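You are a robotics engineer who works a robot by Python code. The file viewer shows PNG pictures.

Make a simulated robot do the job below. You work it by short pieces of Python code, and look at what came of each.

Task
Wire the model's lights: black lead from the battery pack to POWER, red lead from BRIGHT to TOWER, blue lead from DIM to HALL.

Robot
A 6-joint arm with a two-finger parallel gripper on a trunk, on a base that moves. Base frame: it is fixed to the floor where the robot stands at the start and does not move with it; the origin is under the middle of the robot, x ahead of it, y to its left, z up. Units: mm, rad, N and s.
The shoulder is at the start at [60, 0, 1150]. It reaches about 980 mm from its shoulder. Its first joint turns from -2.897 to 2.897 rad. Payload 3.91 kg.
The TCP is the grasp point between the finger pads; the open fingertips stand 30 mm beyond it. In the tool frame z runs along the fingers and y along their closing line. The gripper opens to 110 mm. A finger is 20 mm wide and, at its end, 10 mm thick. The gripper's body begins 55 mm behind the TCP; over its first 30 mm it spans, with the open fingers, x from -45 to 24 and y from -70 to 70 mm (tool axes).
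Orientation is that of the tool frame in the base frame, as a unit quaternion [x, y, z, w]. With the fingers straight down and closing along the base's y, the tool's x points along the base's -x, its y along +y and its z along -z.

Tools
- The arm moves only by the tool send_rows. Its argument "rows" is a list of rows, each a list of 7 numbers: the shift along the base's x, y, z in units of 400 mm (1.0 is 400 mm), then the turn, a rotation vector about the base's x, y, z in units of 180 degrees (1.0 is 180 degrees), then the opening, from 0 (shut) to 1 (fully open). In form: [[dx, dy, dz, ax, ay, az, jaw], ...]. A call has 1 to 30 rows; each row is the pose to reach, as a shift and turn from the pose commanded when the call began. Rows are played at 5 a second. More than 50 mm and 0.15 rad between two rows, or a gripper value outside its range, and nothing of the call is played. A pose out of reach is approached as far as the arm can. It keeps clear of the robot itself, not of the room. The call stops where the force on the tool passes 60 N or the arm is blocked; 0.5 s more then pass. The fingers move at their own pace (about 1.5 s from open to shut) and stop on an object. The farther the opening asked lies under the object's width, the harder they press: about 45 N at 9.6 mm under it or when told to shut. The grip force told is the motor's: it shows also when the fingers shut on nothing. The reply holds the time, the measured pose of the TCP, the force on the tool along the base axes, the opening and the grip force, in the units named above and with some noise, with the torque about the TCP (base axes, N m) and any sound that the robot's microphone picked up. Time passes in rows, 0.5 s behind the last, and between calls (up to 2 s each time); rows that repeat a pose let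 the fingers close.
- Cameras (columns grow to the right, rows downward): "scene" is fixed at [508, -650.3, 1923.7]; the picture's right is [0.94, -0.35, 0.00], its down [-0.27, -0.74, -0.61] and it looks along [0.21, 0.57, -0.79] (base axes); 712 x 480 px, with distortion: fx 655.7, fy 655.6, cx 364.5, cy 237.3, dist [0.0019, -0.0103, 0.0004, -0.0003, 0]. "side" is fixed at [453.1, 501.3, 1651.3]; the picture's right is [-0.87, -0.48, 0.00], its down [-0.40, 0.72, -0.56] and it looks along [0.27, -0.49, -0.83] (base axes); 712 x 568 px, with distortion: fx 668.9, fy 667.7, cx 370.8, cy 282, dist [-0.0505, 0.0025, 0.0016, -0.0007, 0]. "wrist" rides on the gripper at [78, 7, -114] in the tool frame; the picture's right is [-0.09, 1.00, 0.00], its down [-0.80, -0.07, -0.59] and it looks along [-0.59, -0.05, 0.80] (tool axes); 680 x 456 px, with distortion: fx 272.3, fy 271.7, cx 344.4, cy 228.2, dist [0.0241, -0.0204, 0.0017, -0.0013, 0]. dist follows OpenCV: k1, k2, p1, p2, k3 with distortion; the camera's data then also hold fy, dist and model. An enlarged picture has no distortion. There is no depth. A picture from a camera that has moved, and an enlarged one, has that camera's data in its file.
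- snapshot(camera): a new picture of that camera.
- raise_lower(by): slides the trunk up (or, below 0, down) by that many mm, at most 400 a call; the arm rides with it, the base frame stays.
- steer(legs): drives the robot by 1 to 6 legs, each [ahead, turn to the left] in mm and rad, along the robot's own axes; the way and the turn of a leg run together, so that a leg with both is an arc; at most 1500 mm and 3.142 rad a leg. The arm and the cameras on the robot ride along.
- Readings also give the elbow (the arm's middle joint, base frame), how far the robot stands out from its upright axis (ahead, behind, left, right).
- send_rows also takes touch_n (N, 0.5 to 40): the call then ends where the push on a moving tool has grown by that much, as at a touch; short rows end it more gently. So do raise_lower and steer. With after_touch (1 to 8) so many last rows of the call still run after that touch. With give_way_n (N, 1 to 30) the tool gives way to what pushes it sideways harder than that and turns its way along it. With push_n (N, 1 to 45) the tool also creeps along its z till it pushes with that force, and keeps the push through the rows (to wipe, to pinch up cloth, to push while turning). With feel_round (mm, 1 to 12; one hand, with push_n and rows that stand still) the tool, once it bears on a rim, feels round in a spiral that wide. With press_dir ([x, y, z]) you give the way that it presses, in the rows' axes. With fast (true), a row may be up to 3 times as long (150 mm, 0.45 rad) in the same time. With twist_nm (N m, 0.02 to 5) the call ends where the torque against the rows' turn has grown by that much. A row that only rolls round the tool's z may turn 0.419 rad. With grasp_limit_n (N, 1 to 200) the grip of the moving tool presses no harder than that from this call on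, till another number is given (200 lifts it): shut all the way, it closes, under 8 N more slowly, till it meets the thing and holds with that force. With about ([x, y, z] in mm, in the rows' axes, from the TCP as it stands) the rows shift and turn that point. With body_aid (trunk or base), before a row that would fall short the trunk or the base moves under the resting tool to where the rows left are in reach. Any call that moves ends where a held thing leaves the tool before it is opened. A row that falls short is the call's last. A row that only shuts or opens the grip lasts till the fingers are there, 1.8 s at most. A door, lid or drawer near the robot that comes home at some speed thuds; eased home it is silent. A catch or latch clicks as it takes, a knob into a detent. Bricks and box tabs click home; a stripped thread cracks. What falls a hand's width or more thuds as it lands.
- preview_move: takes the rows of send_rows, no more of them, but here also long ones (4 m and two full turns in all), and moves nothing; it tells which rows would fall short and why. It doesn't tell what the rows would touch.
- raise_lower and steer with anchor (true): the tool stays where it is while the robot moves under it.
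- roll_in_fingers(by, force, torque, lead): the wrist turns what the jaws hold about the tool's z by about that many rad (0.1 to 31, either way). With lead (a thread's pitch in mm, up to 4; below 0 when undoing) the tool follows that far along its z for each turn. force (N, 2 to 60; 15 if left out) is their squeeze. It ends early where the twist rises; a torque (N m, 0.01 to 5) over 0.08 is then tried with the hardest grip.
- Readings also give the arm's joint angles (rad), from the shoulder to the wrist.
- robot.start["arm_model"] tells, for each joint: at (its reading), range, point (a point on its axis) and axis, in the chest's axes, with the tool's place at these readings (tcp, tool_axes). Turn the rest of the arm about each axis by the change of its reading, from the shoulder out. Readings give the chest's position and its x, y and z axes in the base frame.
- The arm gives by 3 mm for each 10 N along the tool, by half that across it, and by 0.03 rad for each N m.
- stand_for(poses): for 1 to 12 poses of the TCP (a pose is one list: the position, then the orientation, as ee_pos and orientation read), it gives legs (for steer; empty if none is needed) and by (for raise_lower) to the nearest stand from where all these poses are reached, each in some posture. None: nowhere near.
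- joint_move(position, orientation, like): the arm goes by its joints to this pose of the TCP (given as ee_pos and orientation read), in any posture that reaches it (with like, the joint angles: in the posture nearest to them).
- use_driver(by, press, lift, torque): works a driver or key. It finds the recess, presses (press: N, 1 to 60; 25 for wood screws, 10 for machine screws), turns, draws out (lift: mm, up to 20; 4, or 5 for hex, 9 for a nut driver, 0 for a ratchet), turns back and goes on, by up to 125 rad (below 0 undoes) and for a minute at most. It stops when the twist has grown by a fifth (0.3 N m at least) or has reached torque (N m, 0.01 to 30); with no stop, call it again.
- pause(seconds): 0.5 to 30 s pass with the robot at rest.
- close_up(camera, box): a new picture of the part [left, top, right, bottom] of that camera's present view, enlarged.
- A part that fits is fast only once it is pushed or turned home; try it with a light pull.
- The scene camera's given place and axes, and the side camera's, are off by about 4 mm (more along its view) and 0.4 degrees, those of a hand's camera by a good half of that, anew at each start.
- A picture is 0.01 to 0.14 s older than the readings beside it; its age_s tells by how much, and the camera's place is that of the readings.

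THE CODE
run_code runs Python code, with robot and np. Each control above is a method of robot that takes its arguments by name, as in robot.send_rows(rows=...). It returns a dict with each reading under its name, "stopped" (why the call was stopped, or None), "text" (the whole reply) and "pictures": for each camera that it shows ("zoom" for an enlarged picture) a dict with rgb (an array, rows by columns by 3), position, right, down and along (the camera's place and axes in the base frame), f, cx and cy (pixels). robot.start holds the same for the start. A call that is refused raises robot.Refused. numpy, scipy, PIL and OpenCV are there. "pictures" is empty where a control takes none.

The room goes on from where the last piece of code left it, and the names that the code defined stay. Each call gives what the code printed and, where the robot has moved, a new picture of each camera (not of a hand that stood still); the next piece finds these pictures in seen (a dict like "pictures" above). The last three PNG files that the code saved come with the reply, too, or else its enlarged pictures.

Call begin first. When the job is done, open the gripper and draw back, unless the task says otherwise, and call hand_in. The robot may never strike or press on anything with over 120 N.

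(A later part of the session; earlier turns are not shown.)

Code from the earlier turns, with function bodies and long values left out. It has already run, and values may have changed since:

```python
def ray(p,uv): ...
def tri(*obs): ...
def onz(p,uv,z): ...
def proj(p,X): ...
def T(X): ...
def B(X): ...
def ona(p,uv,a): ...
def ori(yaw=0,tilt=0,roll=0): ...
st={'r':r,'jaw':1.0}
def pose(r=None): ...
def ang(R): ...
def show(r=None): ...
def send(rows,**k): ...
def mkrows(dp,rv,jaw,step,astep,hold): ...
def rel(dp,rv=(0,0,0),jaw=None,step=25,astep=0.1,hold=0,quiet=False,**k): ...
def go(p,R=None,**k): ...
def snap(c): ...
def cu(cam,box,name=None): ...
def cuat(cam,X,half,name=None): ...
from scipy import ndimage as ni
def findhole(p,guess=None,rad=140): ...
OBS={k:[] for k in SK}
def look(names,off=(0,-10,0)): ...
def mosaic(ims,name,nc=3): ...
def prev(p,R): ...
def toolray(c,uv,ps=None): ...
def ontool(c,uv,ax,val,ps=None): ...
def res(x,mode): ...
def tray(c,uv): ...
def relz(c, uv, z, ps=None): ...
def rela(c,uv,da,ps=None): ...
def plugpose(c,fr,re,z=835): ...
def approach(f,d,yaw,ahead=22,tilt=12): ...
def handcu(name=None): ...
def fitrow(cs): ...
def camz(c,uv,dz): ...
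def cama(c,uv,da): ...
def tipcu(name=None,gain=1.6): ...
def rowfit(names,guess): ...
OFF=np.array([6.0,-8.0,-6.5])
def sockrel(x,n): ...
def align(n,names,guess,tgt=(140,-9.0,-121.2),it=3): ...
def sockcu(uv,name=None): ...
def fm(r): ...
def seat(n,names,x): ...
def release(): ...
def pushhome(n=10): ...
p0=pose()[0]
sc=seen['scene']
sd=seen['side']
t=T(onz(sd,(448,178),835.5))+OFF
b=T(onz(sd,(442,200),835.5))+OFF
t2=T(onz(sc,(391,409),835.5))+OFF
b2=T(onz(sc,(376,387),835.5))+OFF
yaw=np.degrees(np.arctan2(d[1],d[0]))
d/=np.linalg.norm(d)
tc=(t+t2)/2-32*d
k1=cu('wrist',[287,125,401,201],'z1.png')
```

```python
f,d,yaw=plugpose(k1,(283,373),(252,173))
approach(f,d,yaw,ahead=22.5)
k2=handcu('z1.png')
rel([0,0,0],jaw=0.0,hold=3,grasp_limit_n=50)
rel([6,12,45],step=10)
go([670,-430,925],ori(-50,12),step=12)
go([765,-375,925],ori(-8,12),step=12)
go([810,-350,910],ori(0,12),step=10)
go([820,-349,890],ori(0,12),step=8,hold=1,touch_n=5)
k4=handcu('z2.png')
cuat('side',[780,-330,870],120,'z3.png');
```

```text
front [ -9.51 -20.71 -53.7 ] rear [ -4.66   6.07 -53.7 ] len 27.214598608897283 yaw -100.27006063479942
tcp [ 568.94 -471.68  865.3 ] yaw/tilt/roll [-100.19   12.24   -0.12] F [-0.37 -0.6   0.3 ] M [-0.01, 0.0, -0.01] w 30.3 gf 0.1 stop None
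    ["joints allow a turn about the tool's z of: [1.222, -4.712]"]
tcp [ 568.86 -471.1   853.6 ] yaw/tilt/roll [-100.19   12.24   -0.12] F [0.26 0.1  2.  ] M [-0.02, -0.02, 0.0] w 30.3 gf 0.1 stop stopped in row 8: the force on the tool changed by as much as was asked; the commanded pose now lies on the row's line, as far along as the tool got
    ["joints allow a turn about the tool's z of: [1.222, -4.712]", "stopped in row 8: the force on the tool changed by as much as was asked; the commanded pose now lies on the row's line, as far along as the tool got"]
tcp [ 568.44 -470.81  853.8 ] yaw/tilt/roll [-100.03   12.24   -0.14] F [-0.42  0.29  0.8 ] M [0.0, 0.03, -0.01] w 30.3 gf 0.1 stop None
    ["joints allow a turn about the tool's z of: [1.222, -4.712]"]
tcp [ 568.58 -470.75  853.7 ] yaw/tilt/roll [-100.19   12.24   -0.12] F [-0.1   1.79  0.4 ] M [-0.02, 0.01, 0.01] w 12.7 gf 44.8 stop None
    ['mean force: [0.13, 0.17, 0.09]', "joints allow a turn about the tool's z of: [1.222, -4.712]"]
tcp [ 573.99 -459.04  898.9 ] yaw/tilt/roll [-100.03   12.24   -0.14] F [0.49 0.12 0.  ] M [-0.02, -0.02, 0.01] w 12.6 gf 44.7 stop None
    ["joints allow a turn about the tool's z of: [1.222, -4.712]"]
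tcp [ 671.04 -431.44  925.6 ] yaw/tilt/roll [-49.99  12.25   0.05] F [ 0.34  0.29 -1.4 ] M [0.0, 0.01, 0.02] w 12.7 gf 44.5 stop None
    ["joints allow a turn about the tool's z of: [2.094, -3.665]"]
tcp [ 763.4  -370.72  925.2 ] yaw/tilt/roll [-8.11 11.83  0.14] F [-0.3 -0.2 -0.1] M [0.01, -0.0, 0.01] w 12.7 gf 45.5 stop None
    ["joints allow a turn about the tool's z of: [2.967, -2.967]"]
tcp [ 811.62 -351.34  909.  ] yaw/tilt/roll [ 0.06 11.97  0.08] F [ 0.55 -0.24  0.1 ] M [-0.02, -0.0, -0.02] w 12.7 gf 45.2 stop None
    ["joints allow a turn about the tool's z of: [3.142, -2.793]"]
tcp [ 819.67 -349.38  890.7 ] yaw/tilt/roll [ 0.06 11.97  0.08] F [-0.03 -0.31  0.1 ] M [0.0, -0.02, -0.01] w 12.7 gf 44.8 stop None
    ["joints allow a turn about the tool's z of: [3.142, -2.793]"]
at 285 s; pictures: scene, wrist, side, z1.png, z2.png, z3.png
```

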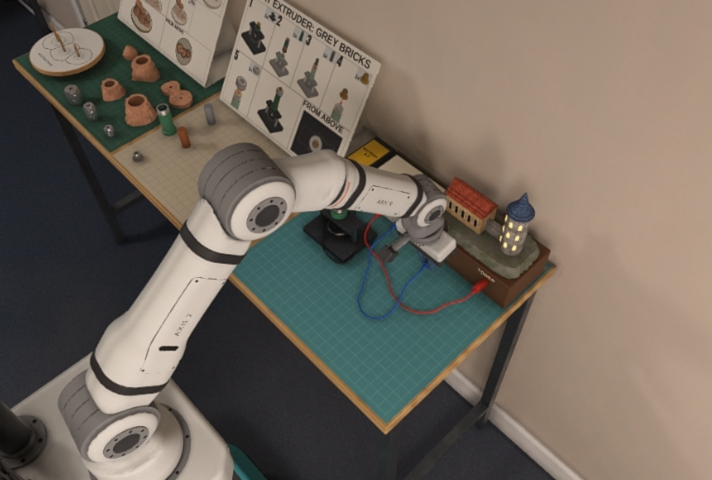

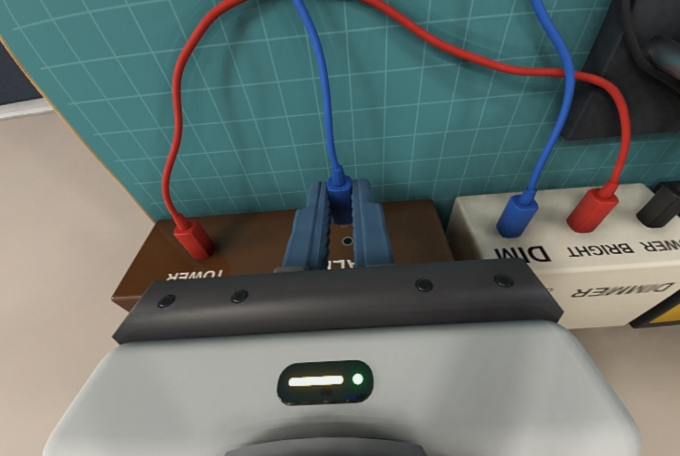

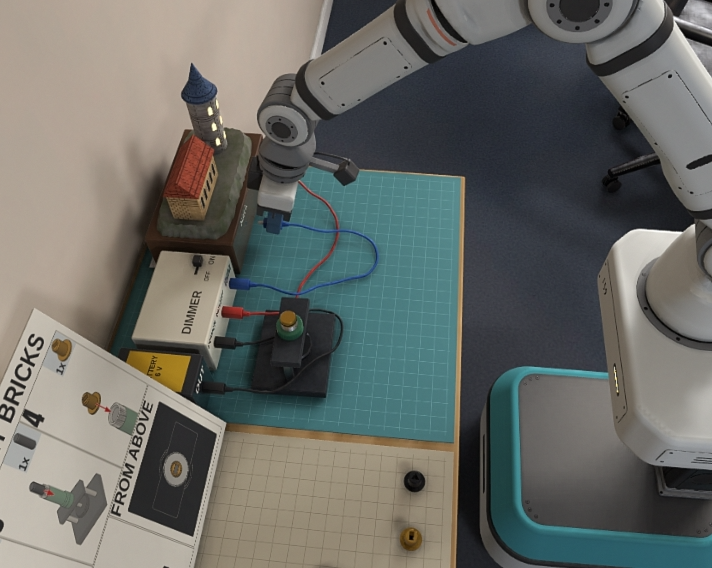

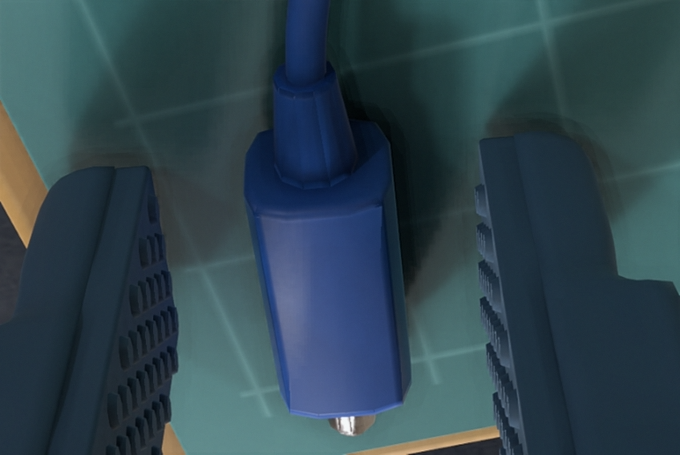

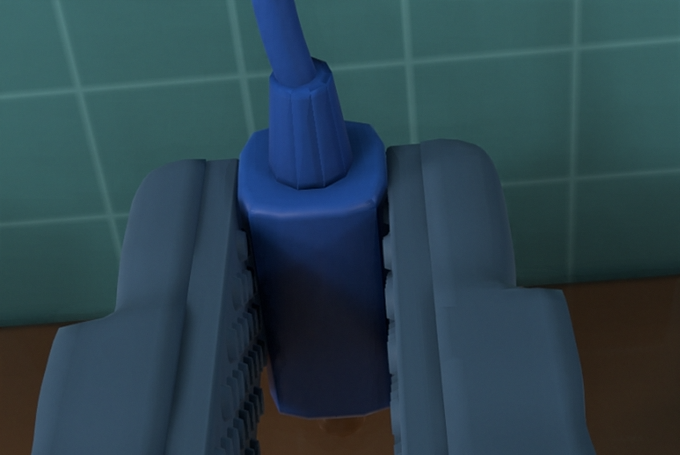

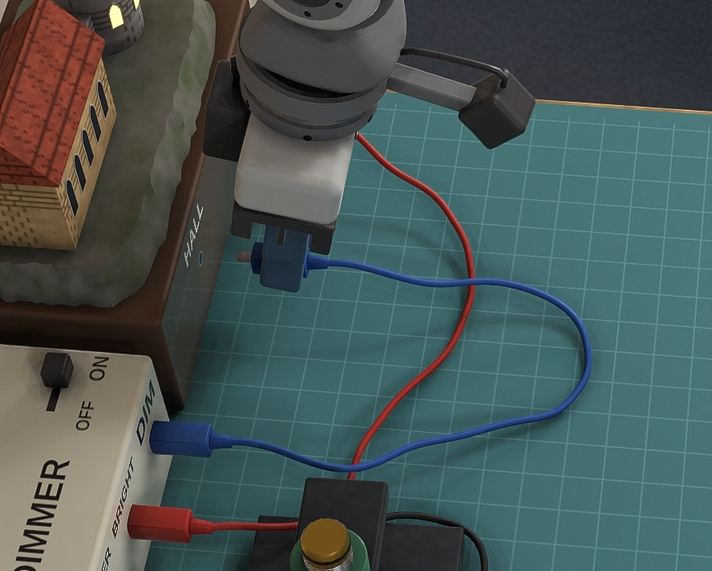

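```python
def edge(c,us,v0,v1):
    g=ni.gaussian_filter(c['rgb'].astype(float),(1,2,0));out=[]
    for u in us:
        s=g[v0:v1,u,1]-g[v0:v1,u,0];d=-np.gradient(s);i=np.argmax(d);w=d[max(i-2,0):i+3];out.append((u,v0+(w*np.arange(max(i-2,0),max(i-2,0)+len(w))).sum()/w.sum()))
    return out
Hs=[]
for c,h,_ in OBS['HALL'][:5]:
    e=edge(c,[int(h[0])-30,int(h[0]),int(h[0])+30],0,int(h[1])-40)
    X=camz(c,h,862.4-T(c['position'])[2]);H=[X[2]-cama(c,uv,X[0])[2] for uv in e];print(np.array(H));Hs.append(np.mean(H))
HB=np.median(Hs)
def hallrel():
    c=cu('wrist',[290,190,404,266]);h=findhole(c,np.array([335,280]),90)
    c2=cu('wrist',[380,175,494,251]);e=edge(c2,[120,200,280],20,220)
    d=T(ray(c,h)[1]);k=d[2]/d[0];ke=np.mean([T(ray(c2,uv)[1])[2]/T(ray(c2,uv)[1])[0] for uv in e])
    a=HB/(k-ke);s=d*a/d[0];print('hole',h,'edge',np.round(e,1).tolist(),'rel',s);return s
s=hallrel()
```

```text
[38.17 38.22 38.27]
[38.37 38.4  38.3 ]
[37.78 37.7  37.77]
[36.9  36.83 36.76]
[36.91 36.96 37.07]
hole [343.31 305.42] edge [[120.0, 155.0], [200.0, 149.1], [280.0, 142.9]] rel [ 153.1    -8.54 -123.71]
at 285 s; pictures: 591_zoom.png, 592_zoom.png
```

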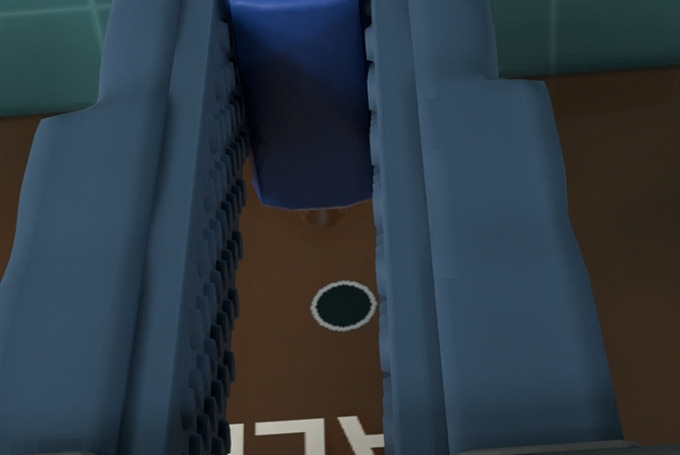

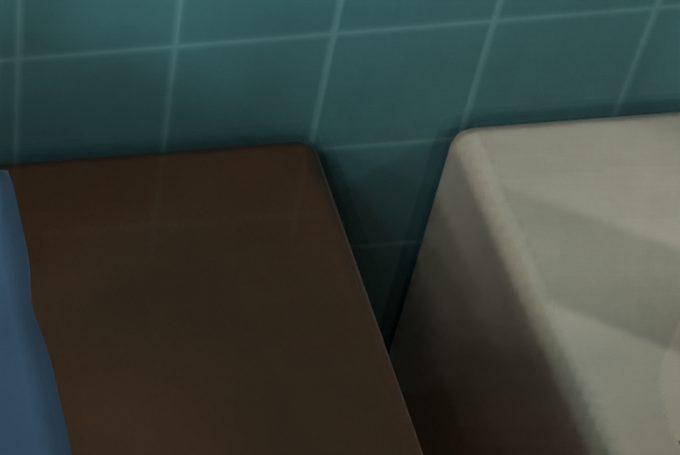

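```python
HB=37.4
rel([10,0.4,-1.3],step=3,hold=2)
s=hallrel()
for i in range(3):
    e=s-np.array([141,-9.0,-121.2])
    if abs(e[1])<0.5 and abs(e[2])<0.5:break
    rel(e*[1,0.8,0.8],step=3,hold=2,quiet=True);s=hallrel()
c=tipcu('z1.png',1.5)
cuat('side',[860,-343,869],60,'z3.png');
```

```text
tcp [ 829.14 -349.9   890.6 ] yaw/tilt/roll [ 0.06 11.97  0.08] F [ 0.45  0.02 -0.4 ] M [-0.01, 0.02, 0.0] w 12.7 gf 44.8 stop None
    ['mean force: [0.19, 0.22, 0.08]', "joints allow a turn about the tool's z of: [3.142, -2.793]"]
hole [344.18 255.3 ] edge [[120.0, 103.0], [200.0, 96.1], [280.0, 90.0]] rel [ 141.61   -7.54 -121.79]
hole [328.57 257.17] edge [[120.0, 102.2], [200.0, 96.0], [280.0, 89.9]] rel [ 140.81   -9.09 -121.11]
at 287 s; pictures: scene, wrist, side, z1.png, z3.png
```

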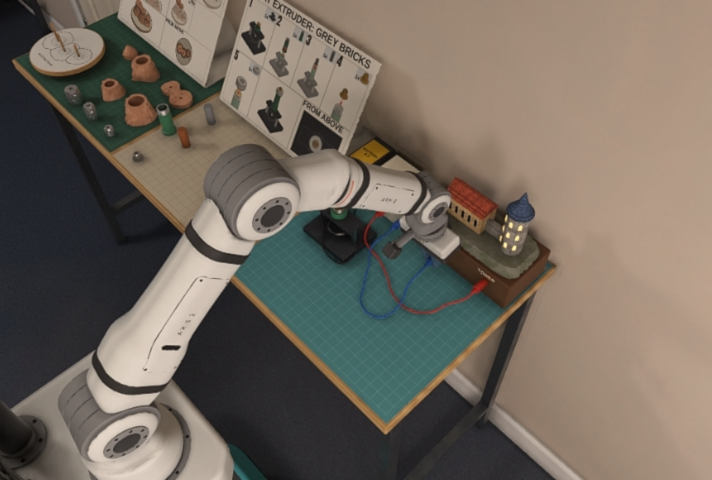

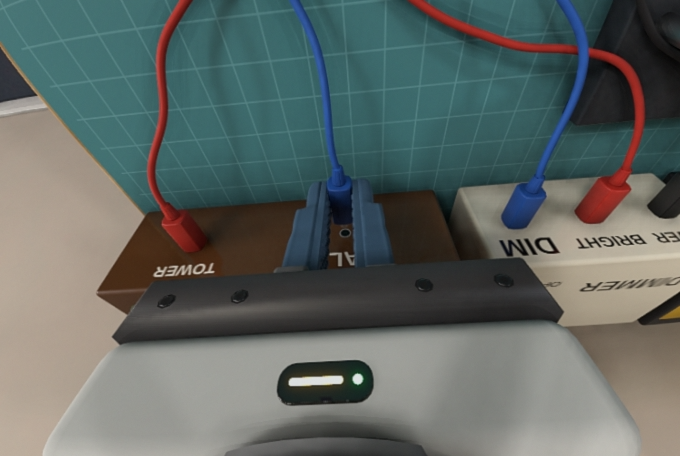

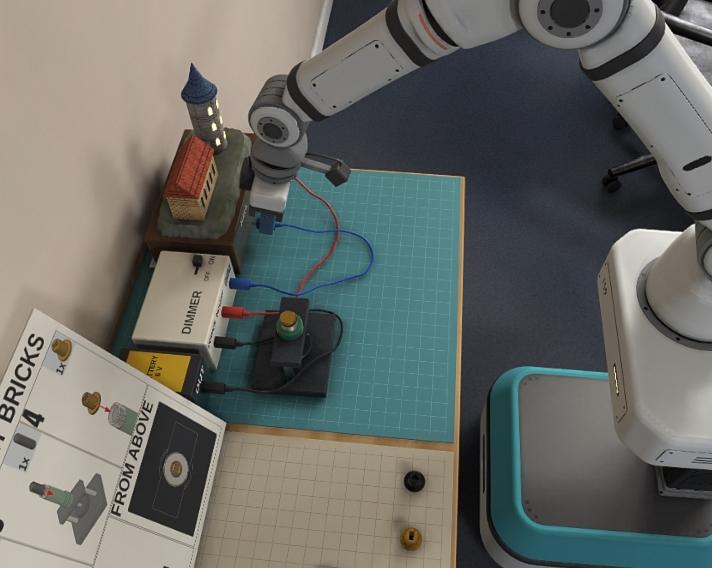

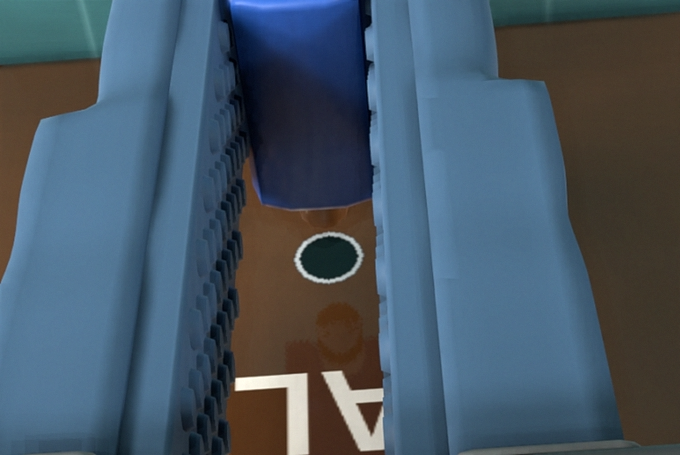

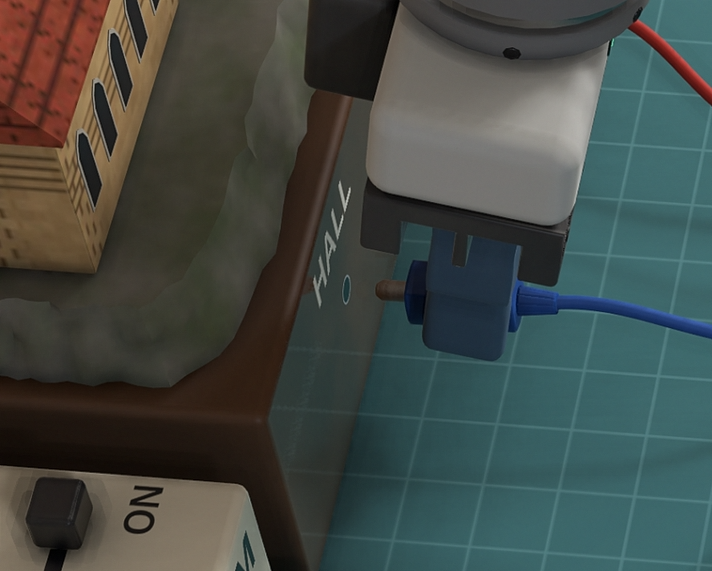

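```python
p0=pose()[0]
rel([14,0.2,0],step=1.2,touch_n=4)
print(pose()[0]-p0)
c=tipcu('z1.png',1.5)
cuat('side',[860,-343,869],60,'z3.png');
```

```text
tcp [ 841.07 -349.31  887.4 ] yaw/tilt/roll [ 0.07 11.86  0.11] F [ 0.63 -0.82 -2.8 ] M [-0.02, 0.04, -0.01] w 12.6 gf 44.8 stop stopped in row 12: the force on the tool changed by as much as was asked; the commanded pose now lies on the row's line, as far along as the tool got
    ["joints allow a turn about the tool's z of: [3.142, -2.793]", "stopped in row 12: the force on the tool changed by as much as was asked; the commanded pose now lies on the row's line, as far along as the tool got"]
[11.64 -0.81 -0.9 ]
at 290 s; pictures: scene, wrist, side, z1.png, z3.png
```

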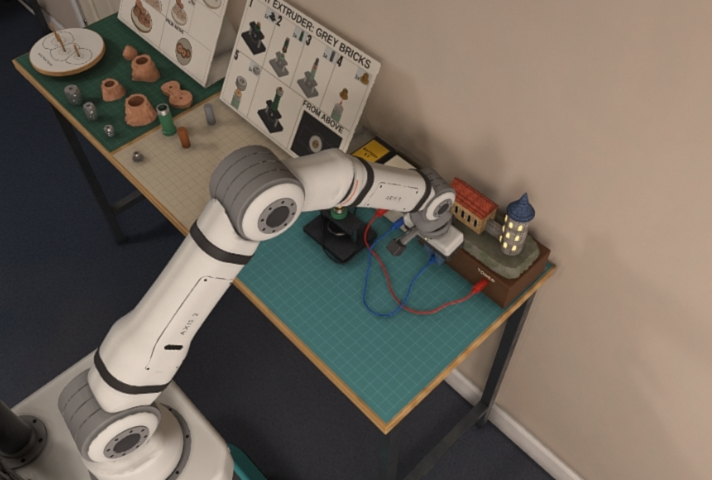

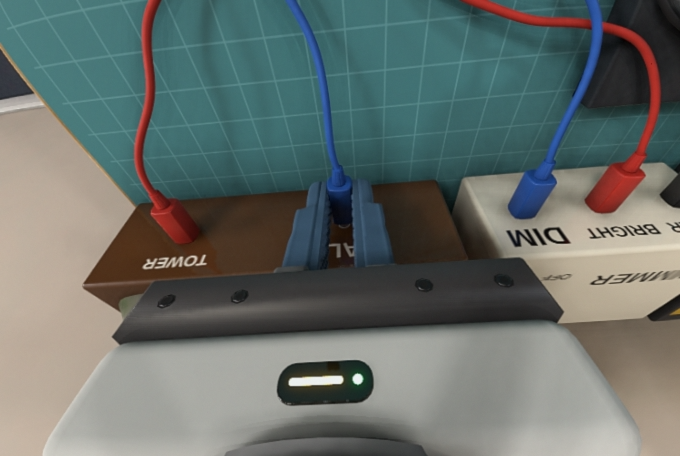

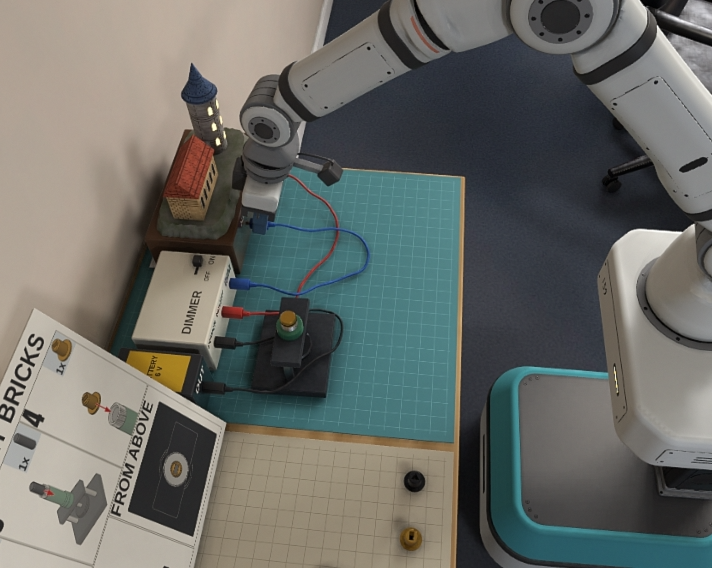

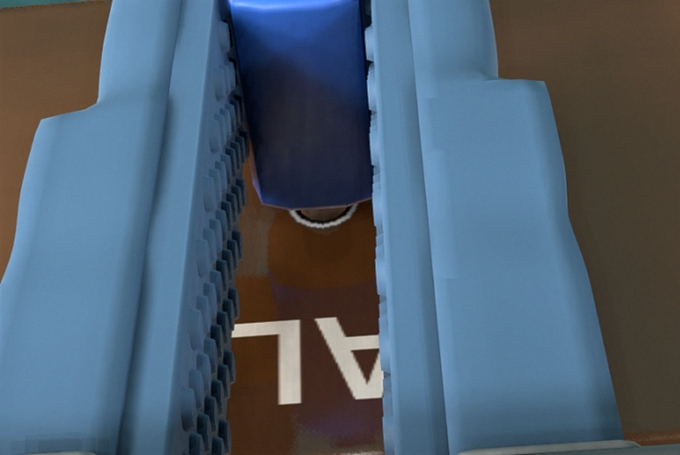

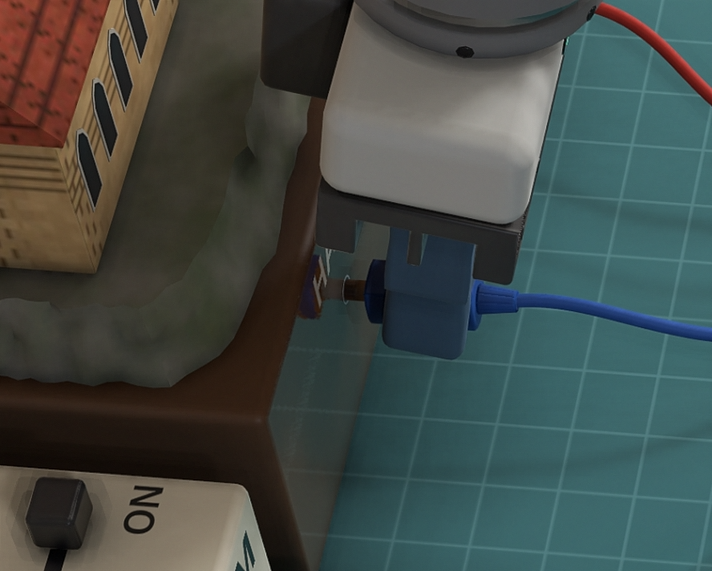

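```python
rel([0,0,-0.9],hold=3)
rel([7.5,0,0],step=0.7,hold=3,touch_n=18)
pushhome()
c=tipcu('z1.png',1.5)
cuat('side',[860,-343,869],60,'z3.png');
```

```text
tcp [ 841.07 -349.31  887.4 ] yaw/tilt/roll [ 0.07 11.86  0.11] F [ 0.09 -0.04 -1.8 ] M [0.02, 0.07, 0.0] w 12.6 gf 45.0 stop None
    ['mean force: [-0.44, -0.66, -2.19]', "joints allow a turn about the tool's z of: [3.142, -2.793]"]
tcp [ 843.16 -349.78  887.6 ] yaw/tilt/roll [ 0.05 11.37 -0.02] F [-12.77  -1.54   0.7 ] M [-0.04, 0.3, -0.03] w 12.6 gf 45.4 stop None
    ['mean force: [-10.28, -6.44, 0.63]', "joints allow a turn about the tool's z of: [3.142, -2.793]"]
F [-9.25 -0.14  0.65] [ 846.93 -349.13  888.3 ] ['heard: snap']
F [-9.09 -0.14  1.06] [ 847.15 -349.11  888.7 ] []
F [-10.12  -0.32   0.9 ] [ 847.69 -349.13  888.7 ] []
F [-13.1    1.51   0.6 ] [ 848.4 -349.   888.7] []
F [-14.72  -0.54   0.67] [ 848.44 -348.91  888.7 ] []
F [-16.4    1.55   0.49] [ 848.53 -348.95  888.7 ] []
at 301 s; pictures: scene, wrist, side, z1.png, z3.png
```

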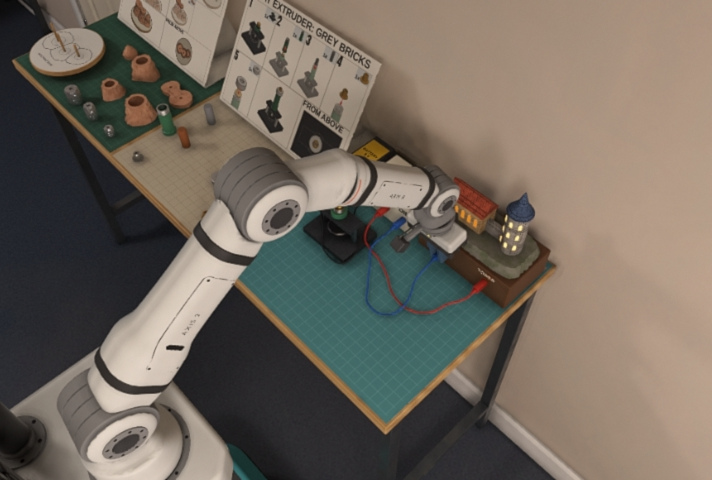

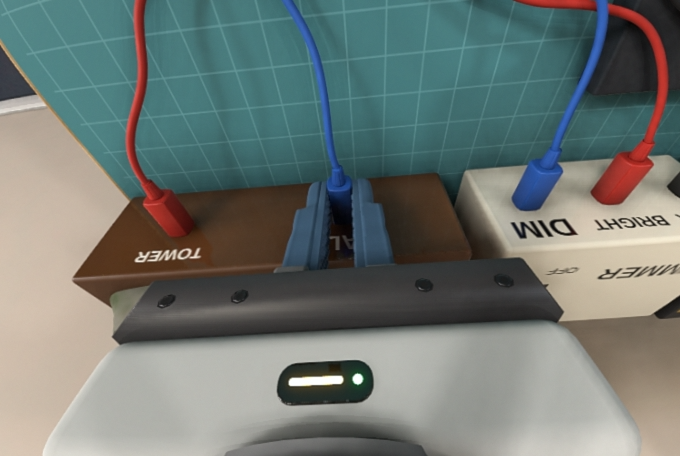

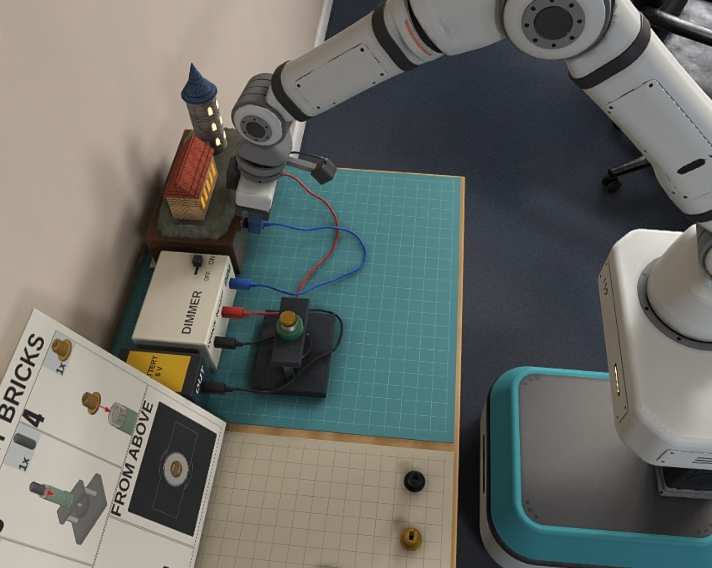

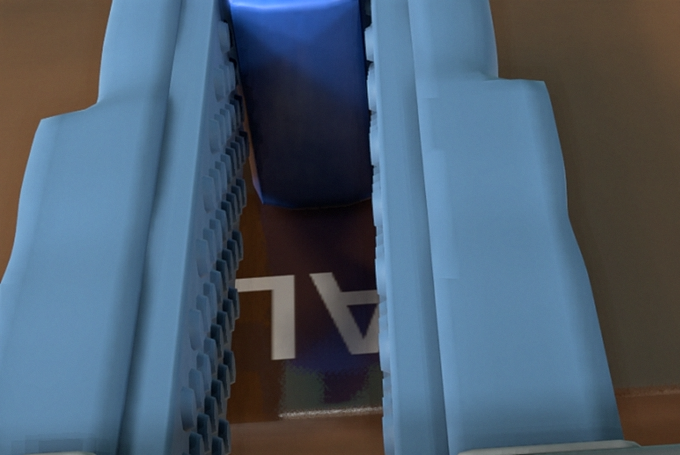

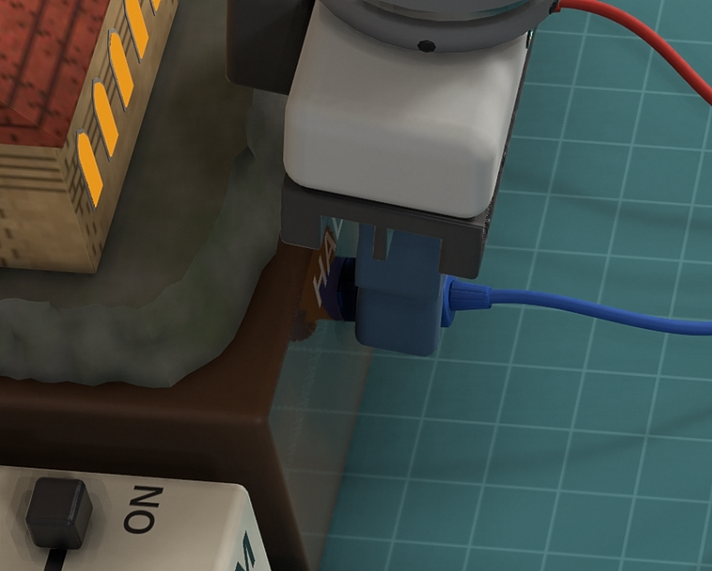

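```python
release()
go([700,-330,1060],ori(0,12),jaw=1.0)
go([560,-400,1150],ori(0,5))
r=robot.pause(seconds=4);st['r']=r;show()
cu('side',[180,270,330,410],'z1.png')
cu('side',[150,60,390,300],'z2.png')
cu('scene',[290,130,570,330],'z3.png');
```

```text
[-9.49 -1.36  0.3 ]
[-2.11 -1.7  -1.67]
tcp [ 849.03 -348.3   888.  ] yaw/tilt/roll [-0.1  12.11 -0.4 ] F [ 0.34 -0.47  0.  ] M [0.02, -0.04, 0.0] w 21.4 gf 0.0 stop None
    ['mean force: [-0.24, -0.47, -0.17]', "joints allow a turn about the tool's z of: [3.142, -2.793]"]
tcp [ 812.98 -349.96  987.6 ] yaw/tilt/roll [-0.06 11.84  0.01] F [ 0.64 -0.28 -0.5 ] M [-0.03, -0.02, 0.01] w 21.4 gf 0.1 stop None
    ["joints allow a turn about the tool's z of: [3.142, -2.793]"]
tcp [ 699.17 -329.83 1058.2 ] yaw/tilt/roll [-0.07 12.29 -0.09] F [ 0.01 -0.22 -0.2 ] M [0.02, -0.02, 0.0] w 110.2 gf 0.1 stop None
    ["joints allow a turn about the tool's z of: [3.142, -2.793]"]
tcp [ 560.92 -400.81 1150.8 ] yaw/tilt/roll [ 0.18  5.12 -0.14] F [ 0.34  0.29 -0.3 ] M [-0.01, 0.01, 0.01] w 110.2 gf 0.0 stop None
    ["joints allow a turn about the tool's z of: [3.316, -2.618]"]
tcp [ 560.56 -400.65 1150.5 ] yaw/tilt/roll [ 0.18  4.99 -0.23] F [ 0.73 -0.32 -0.6 ] M [-0.02, -0.0, 0.02] w 110.2 gf 0.0 stop None
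    ['mean force: [-0.07, -0.02, 0.13]']
at 316 s; pictures: scene, wrist, side, z1.png, z2.png, z3.png
```

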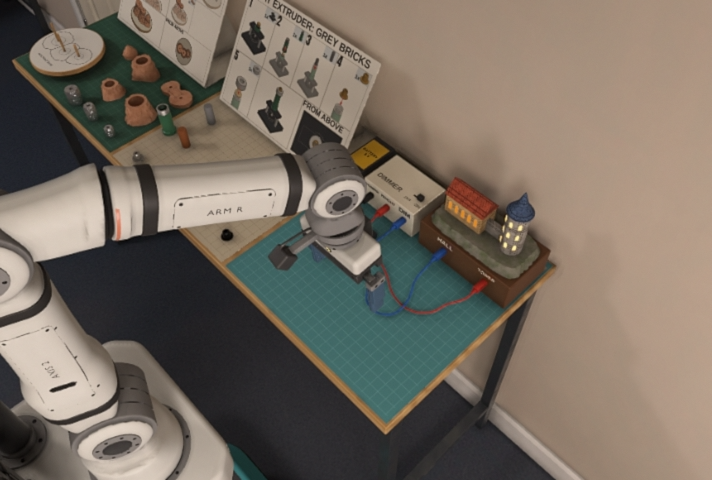

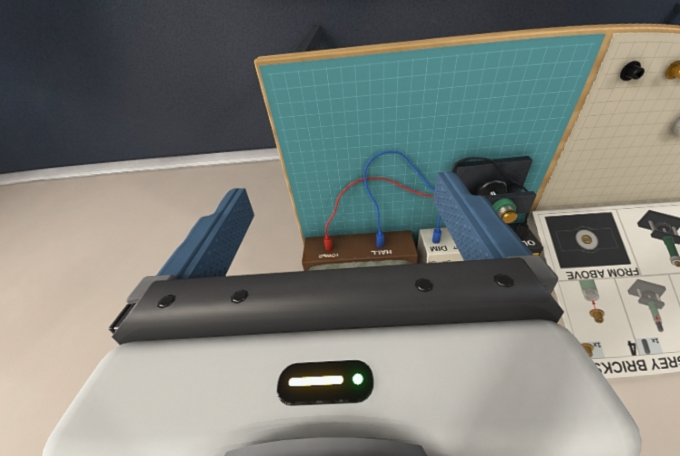

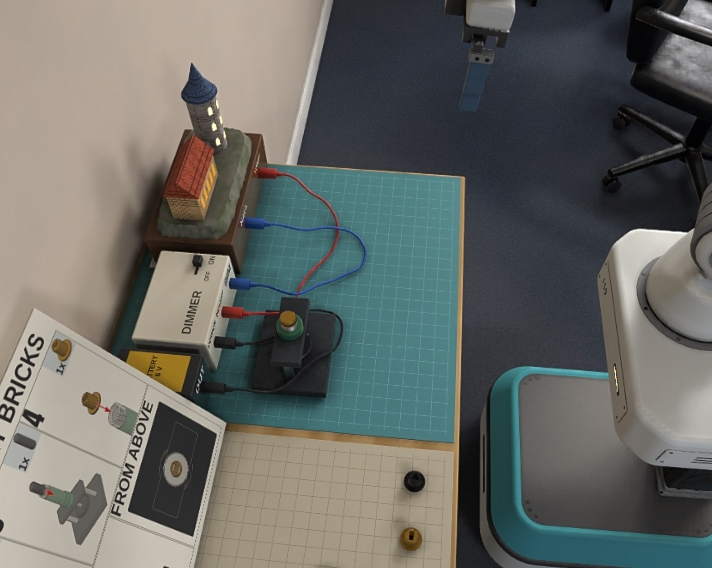

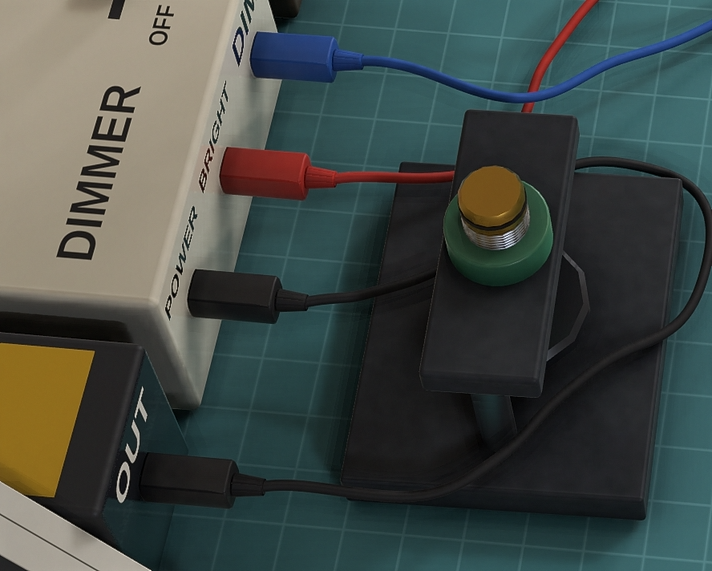

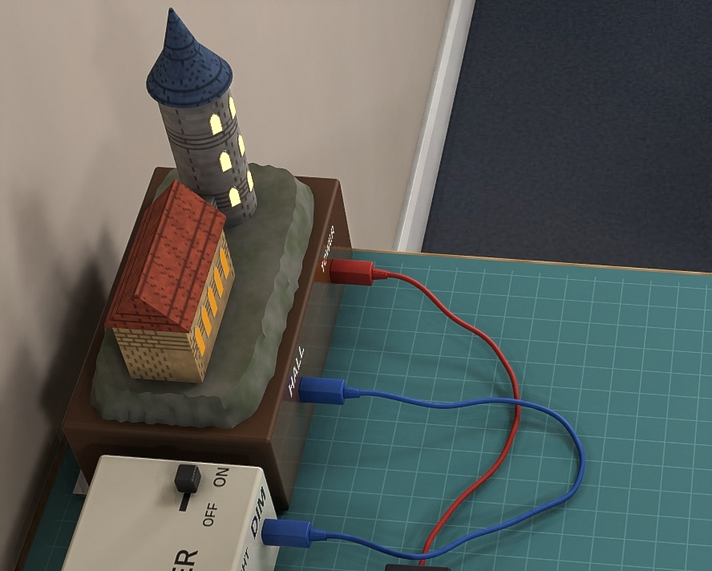

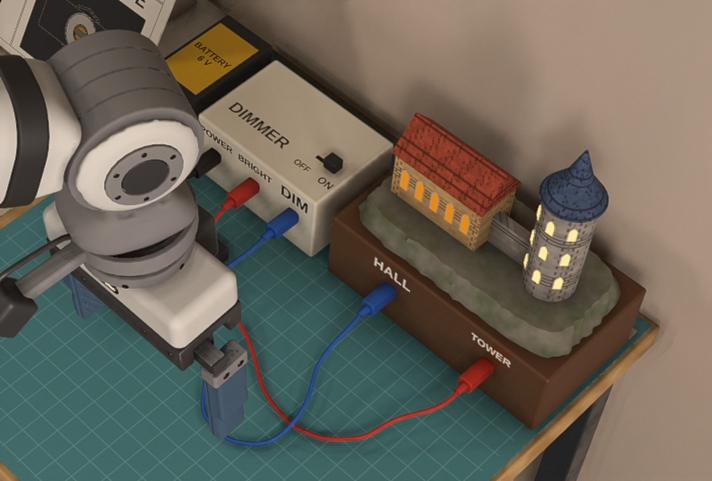

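Request:
hand_in()

```text
Handed in.
```

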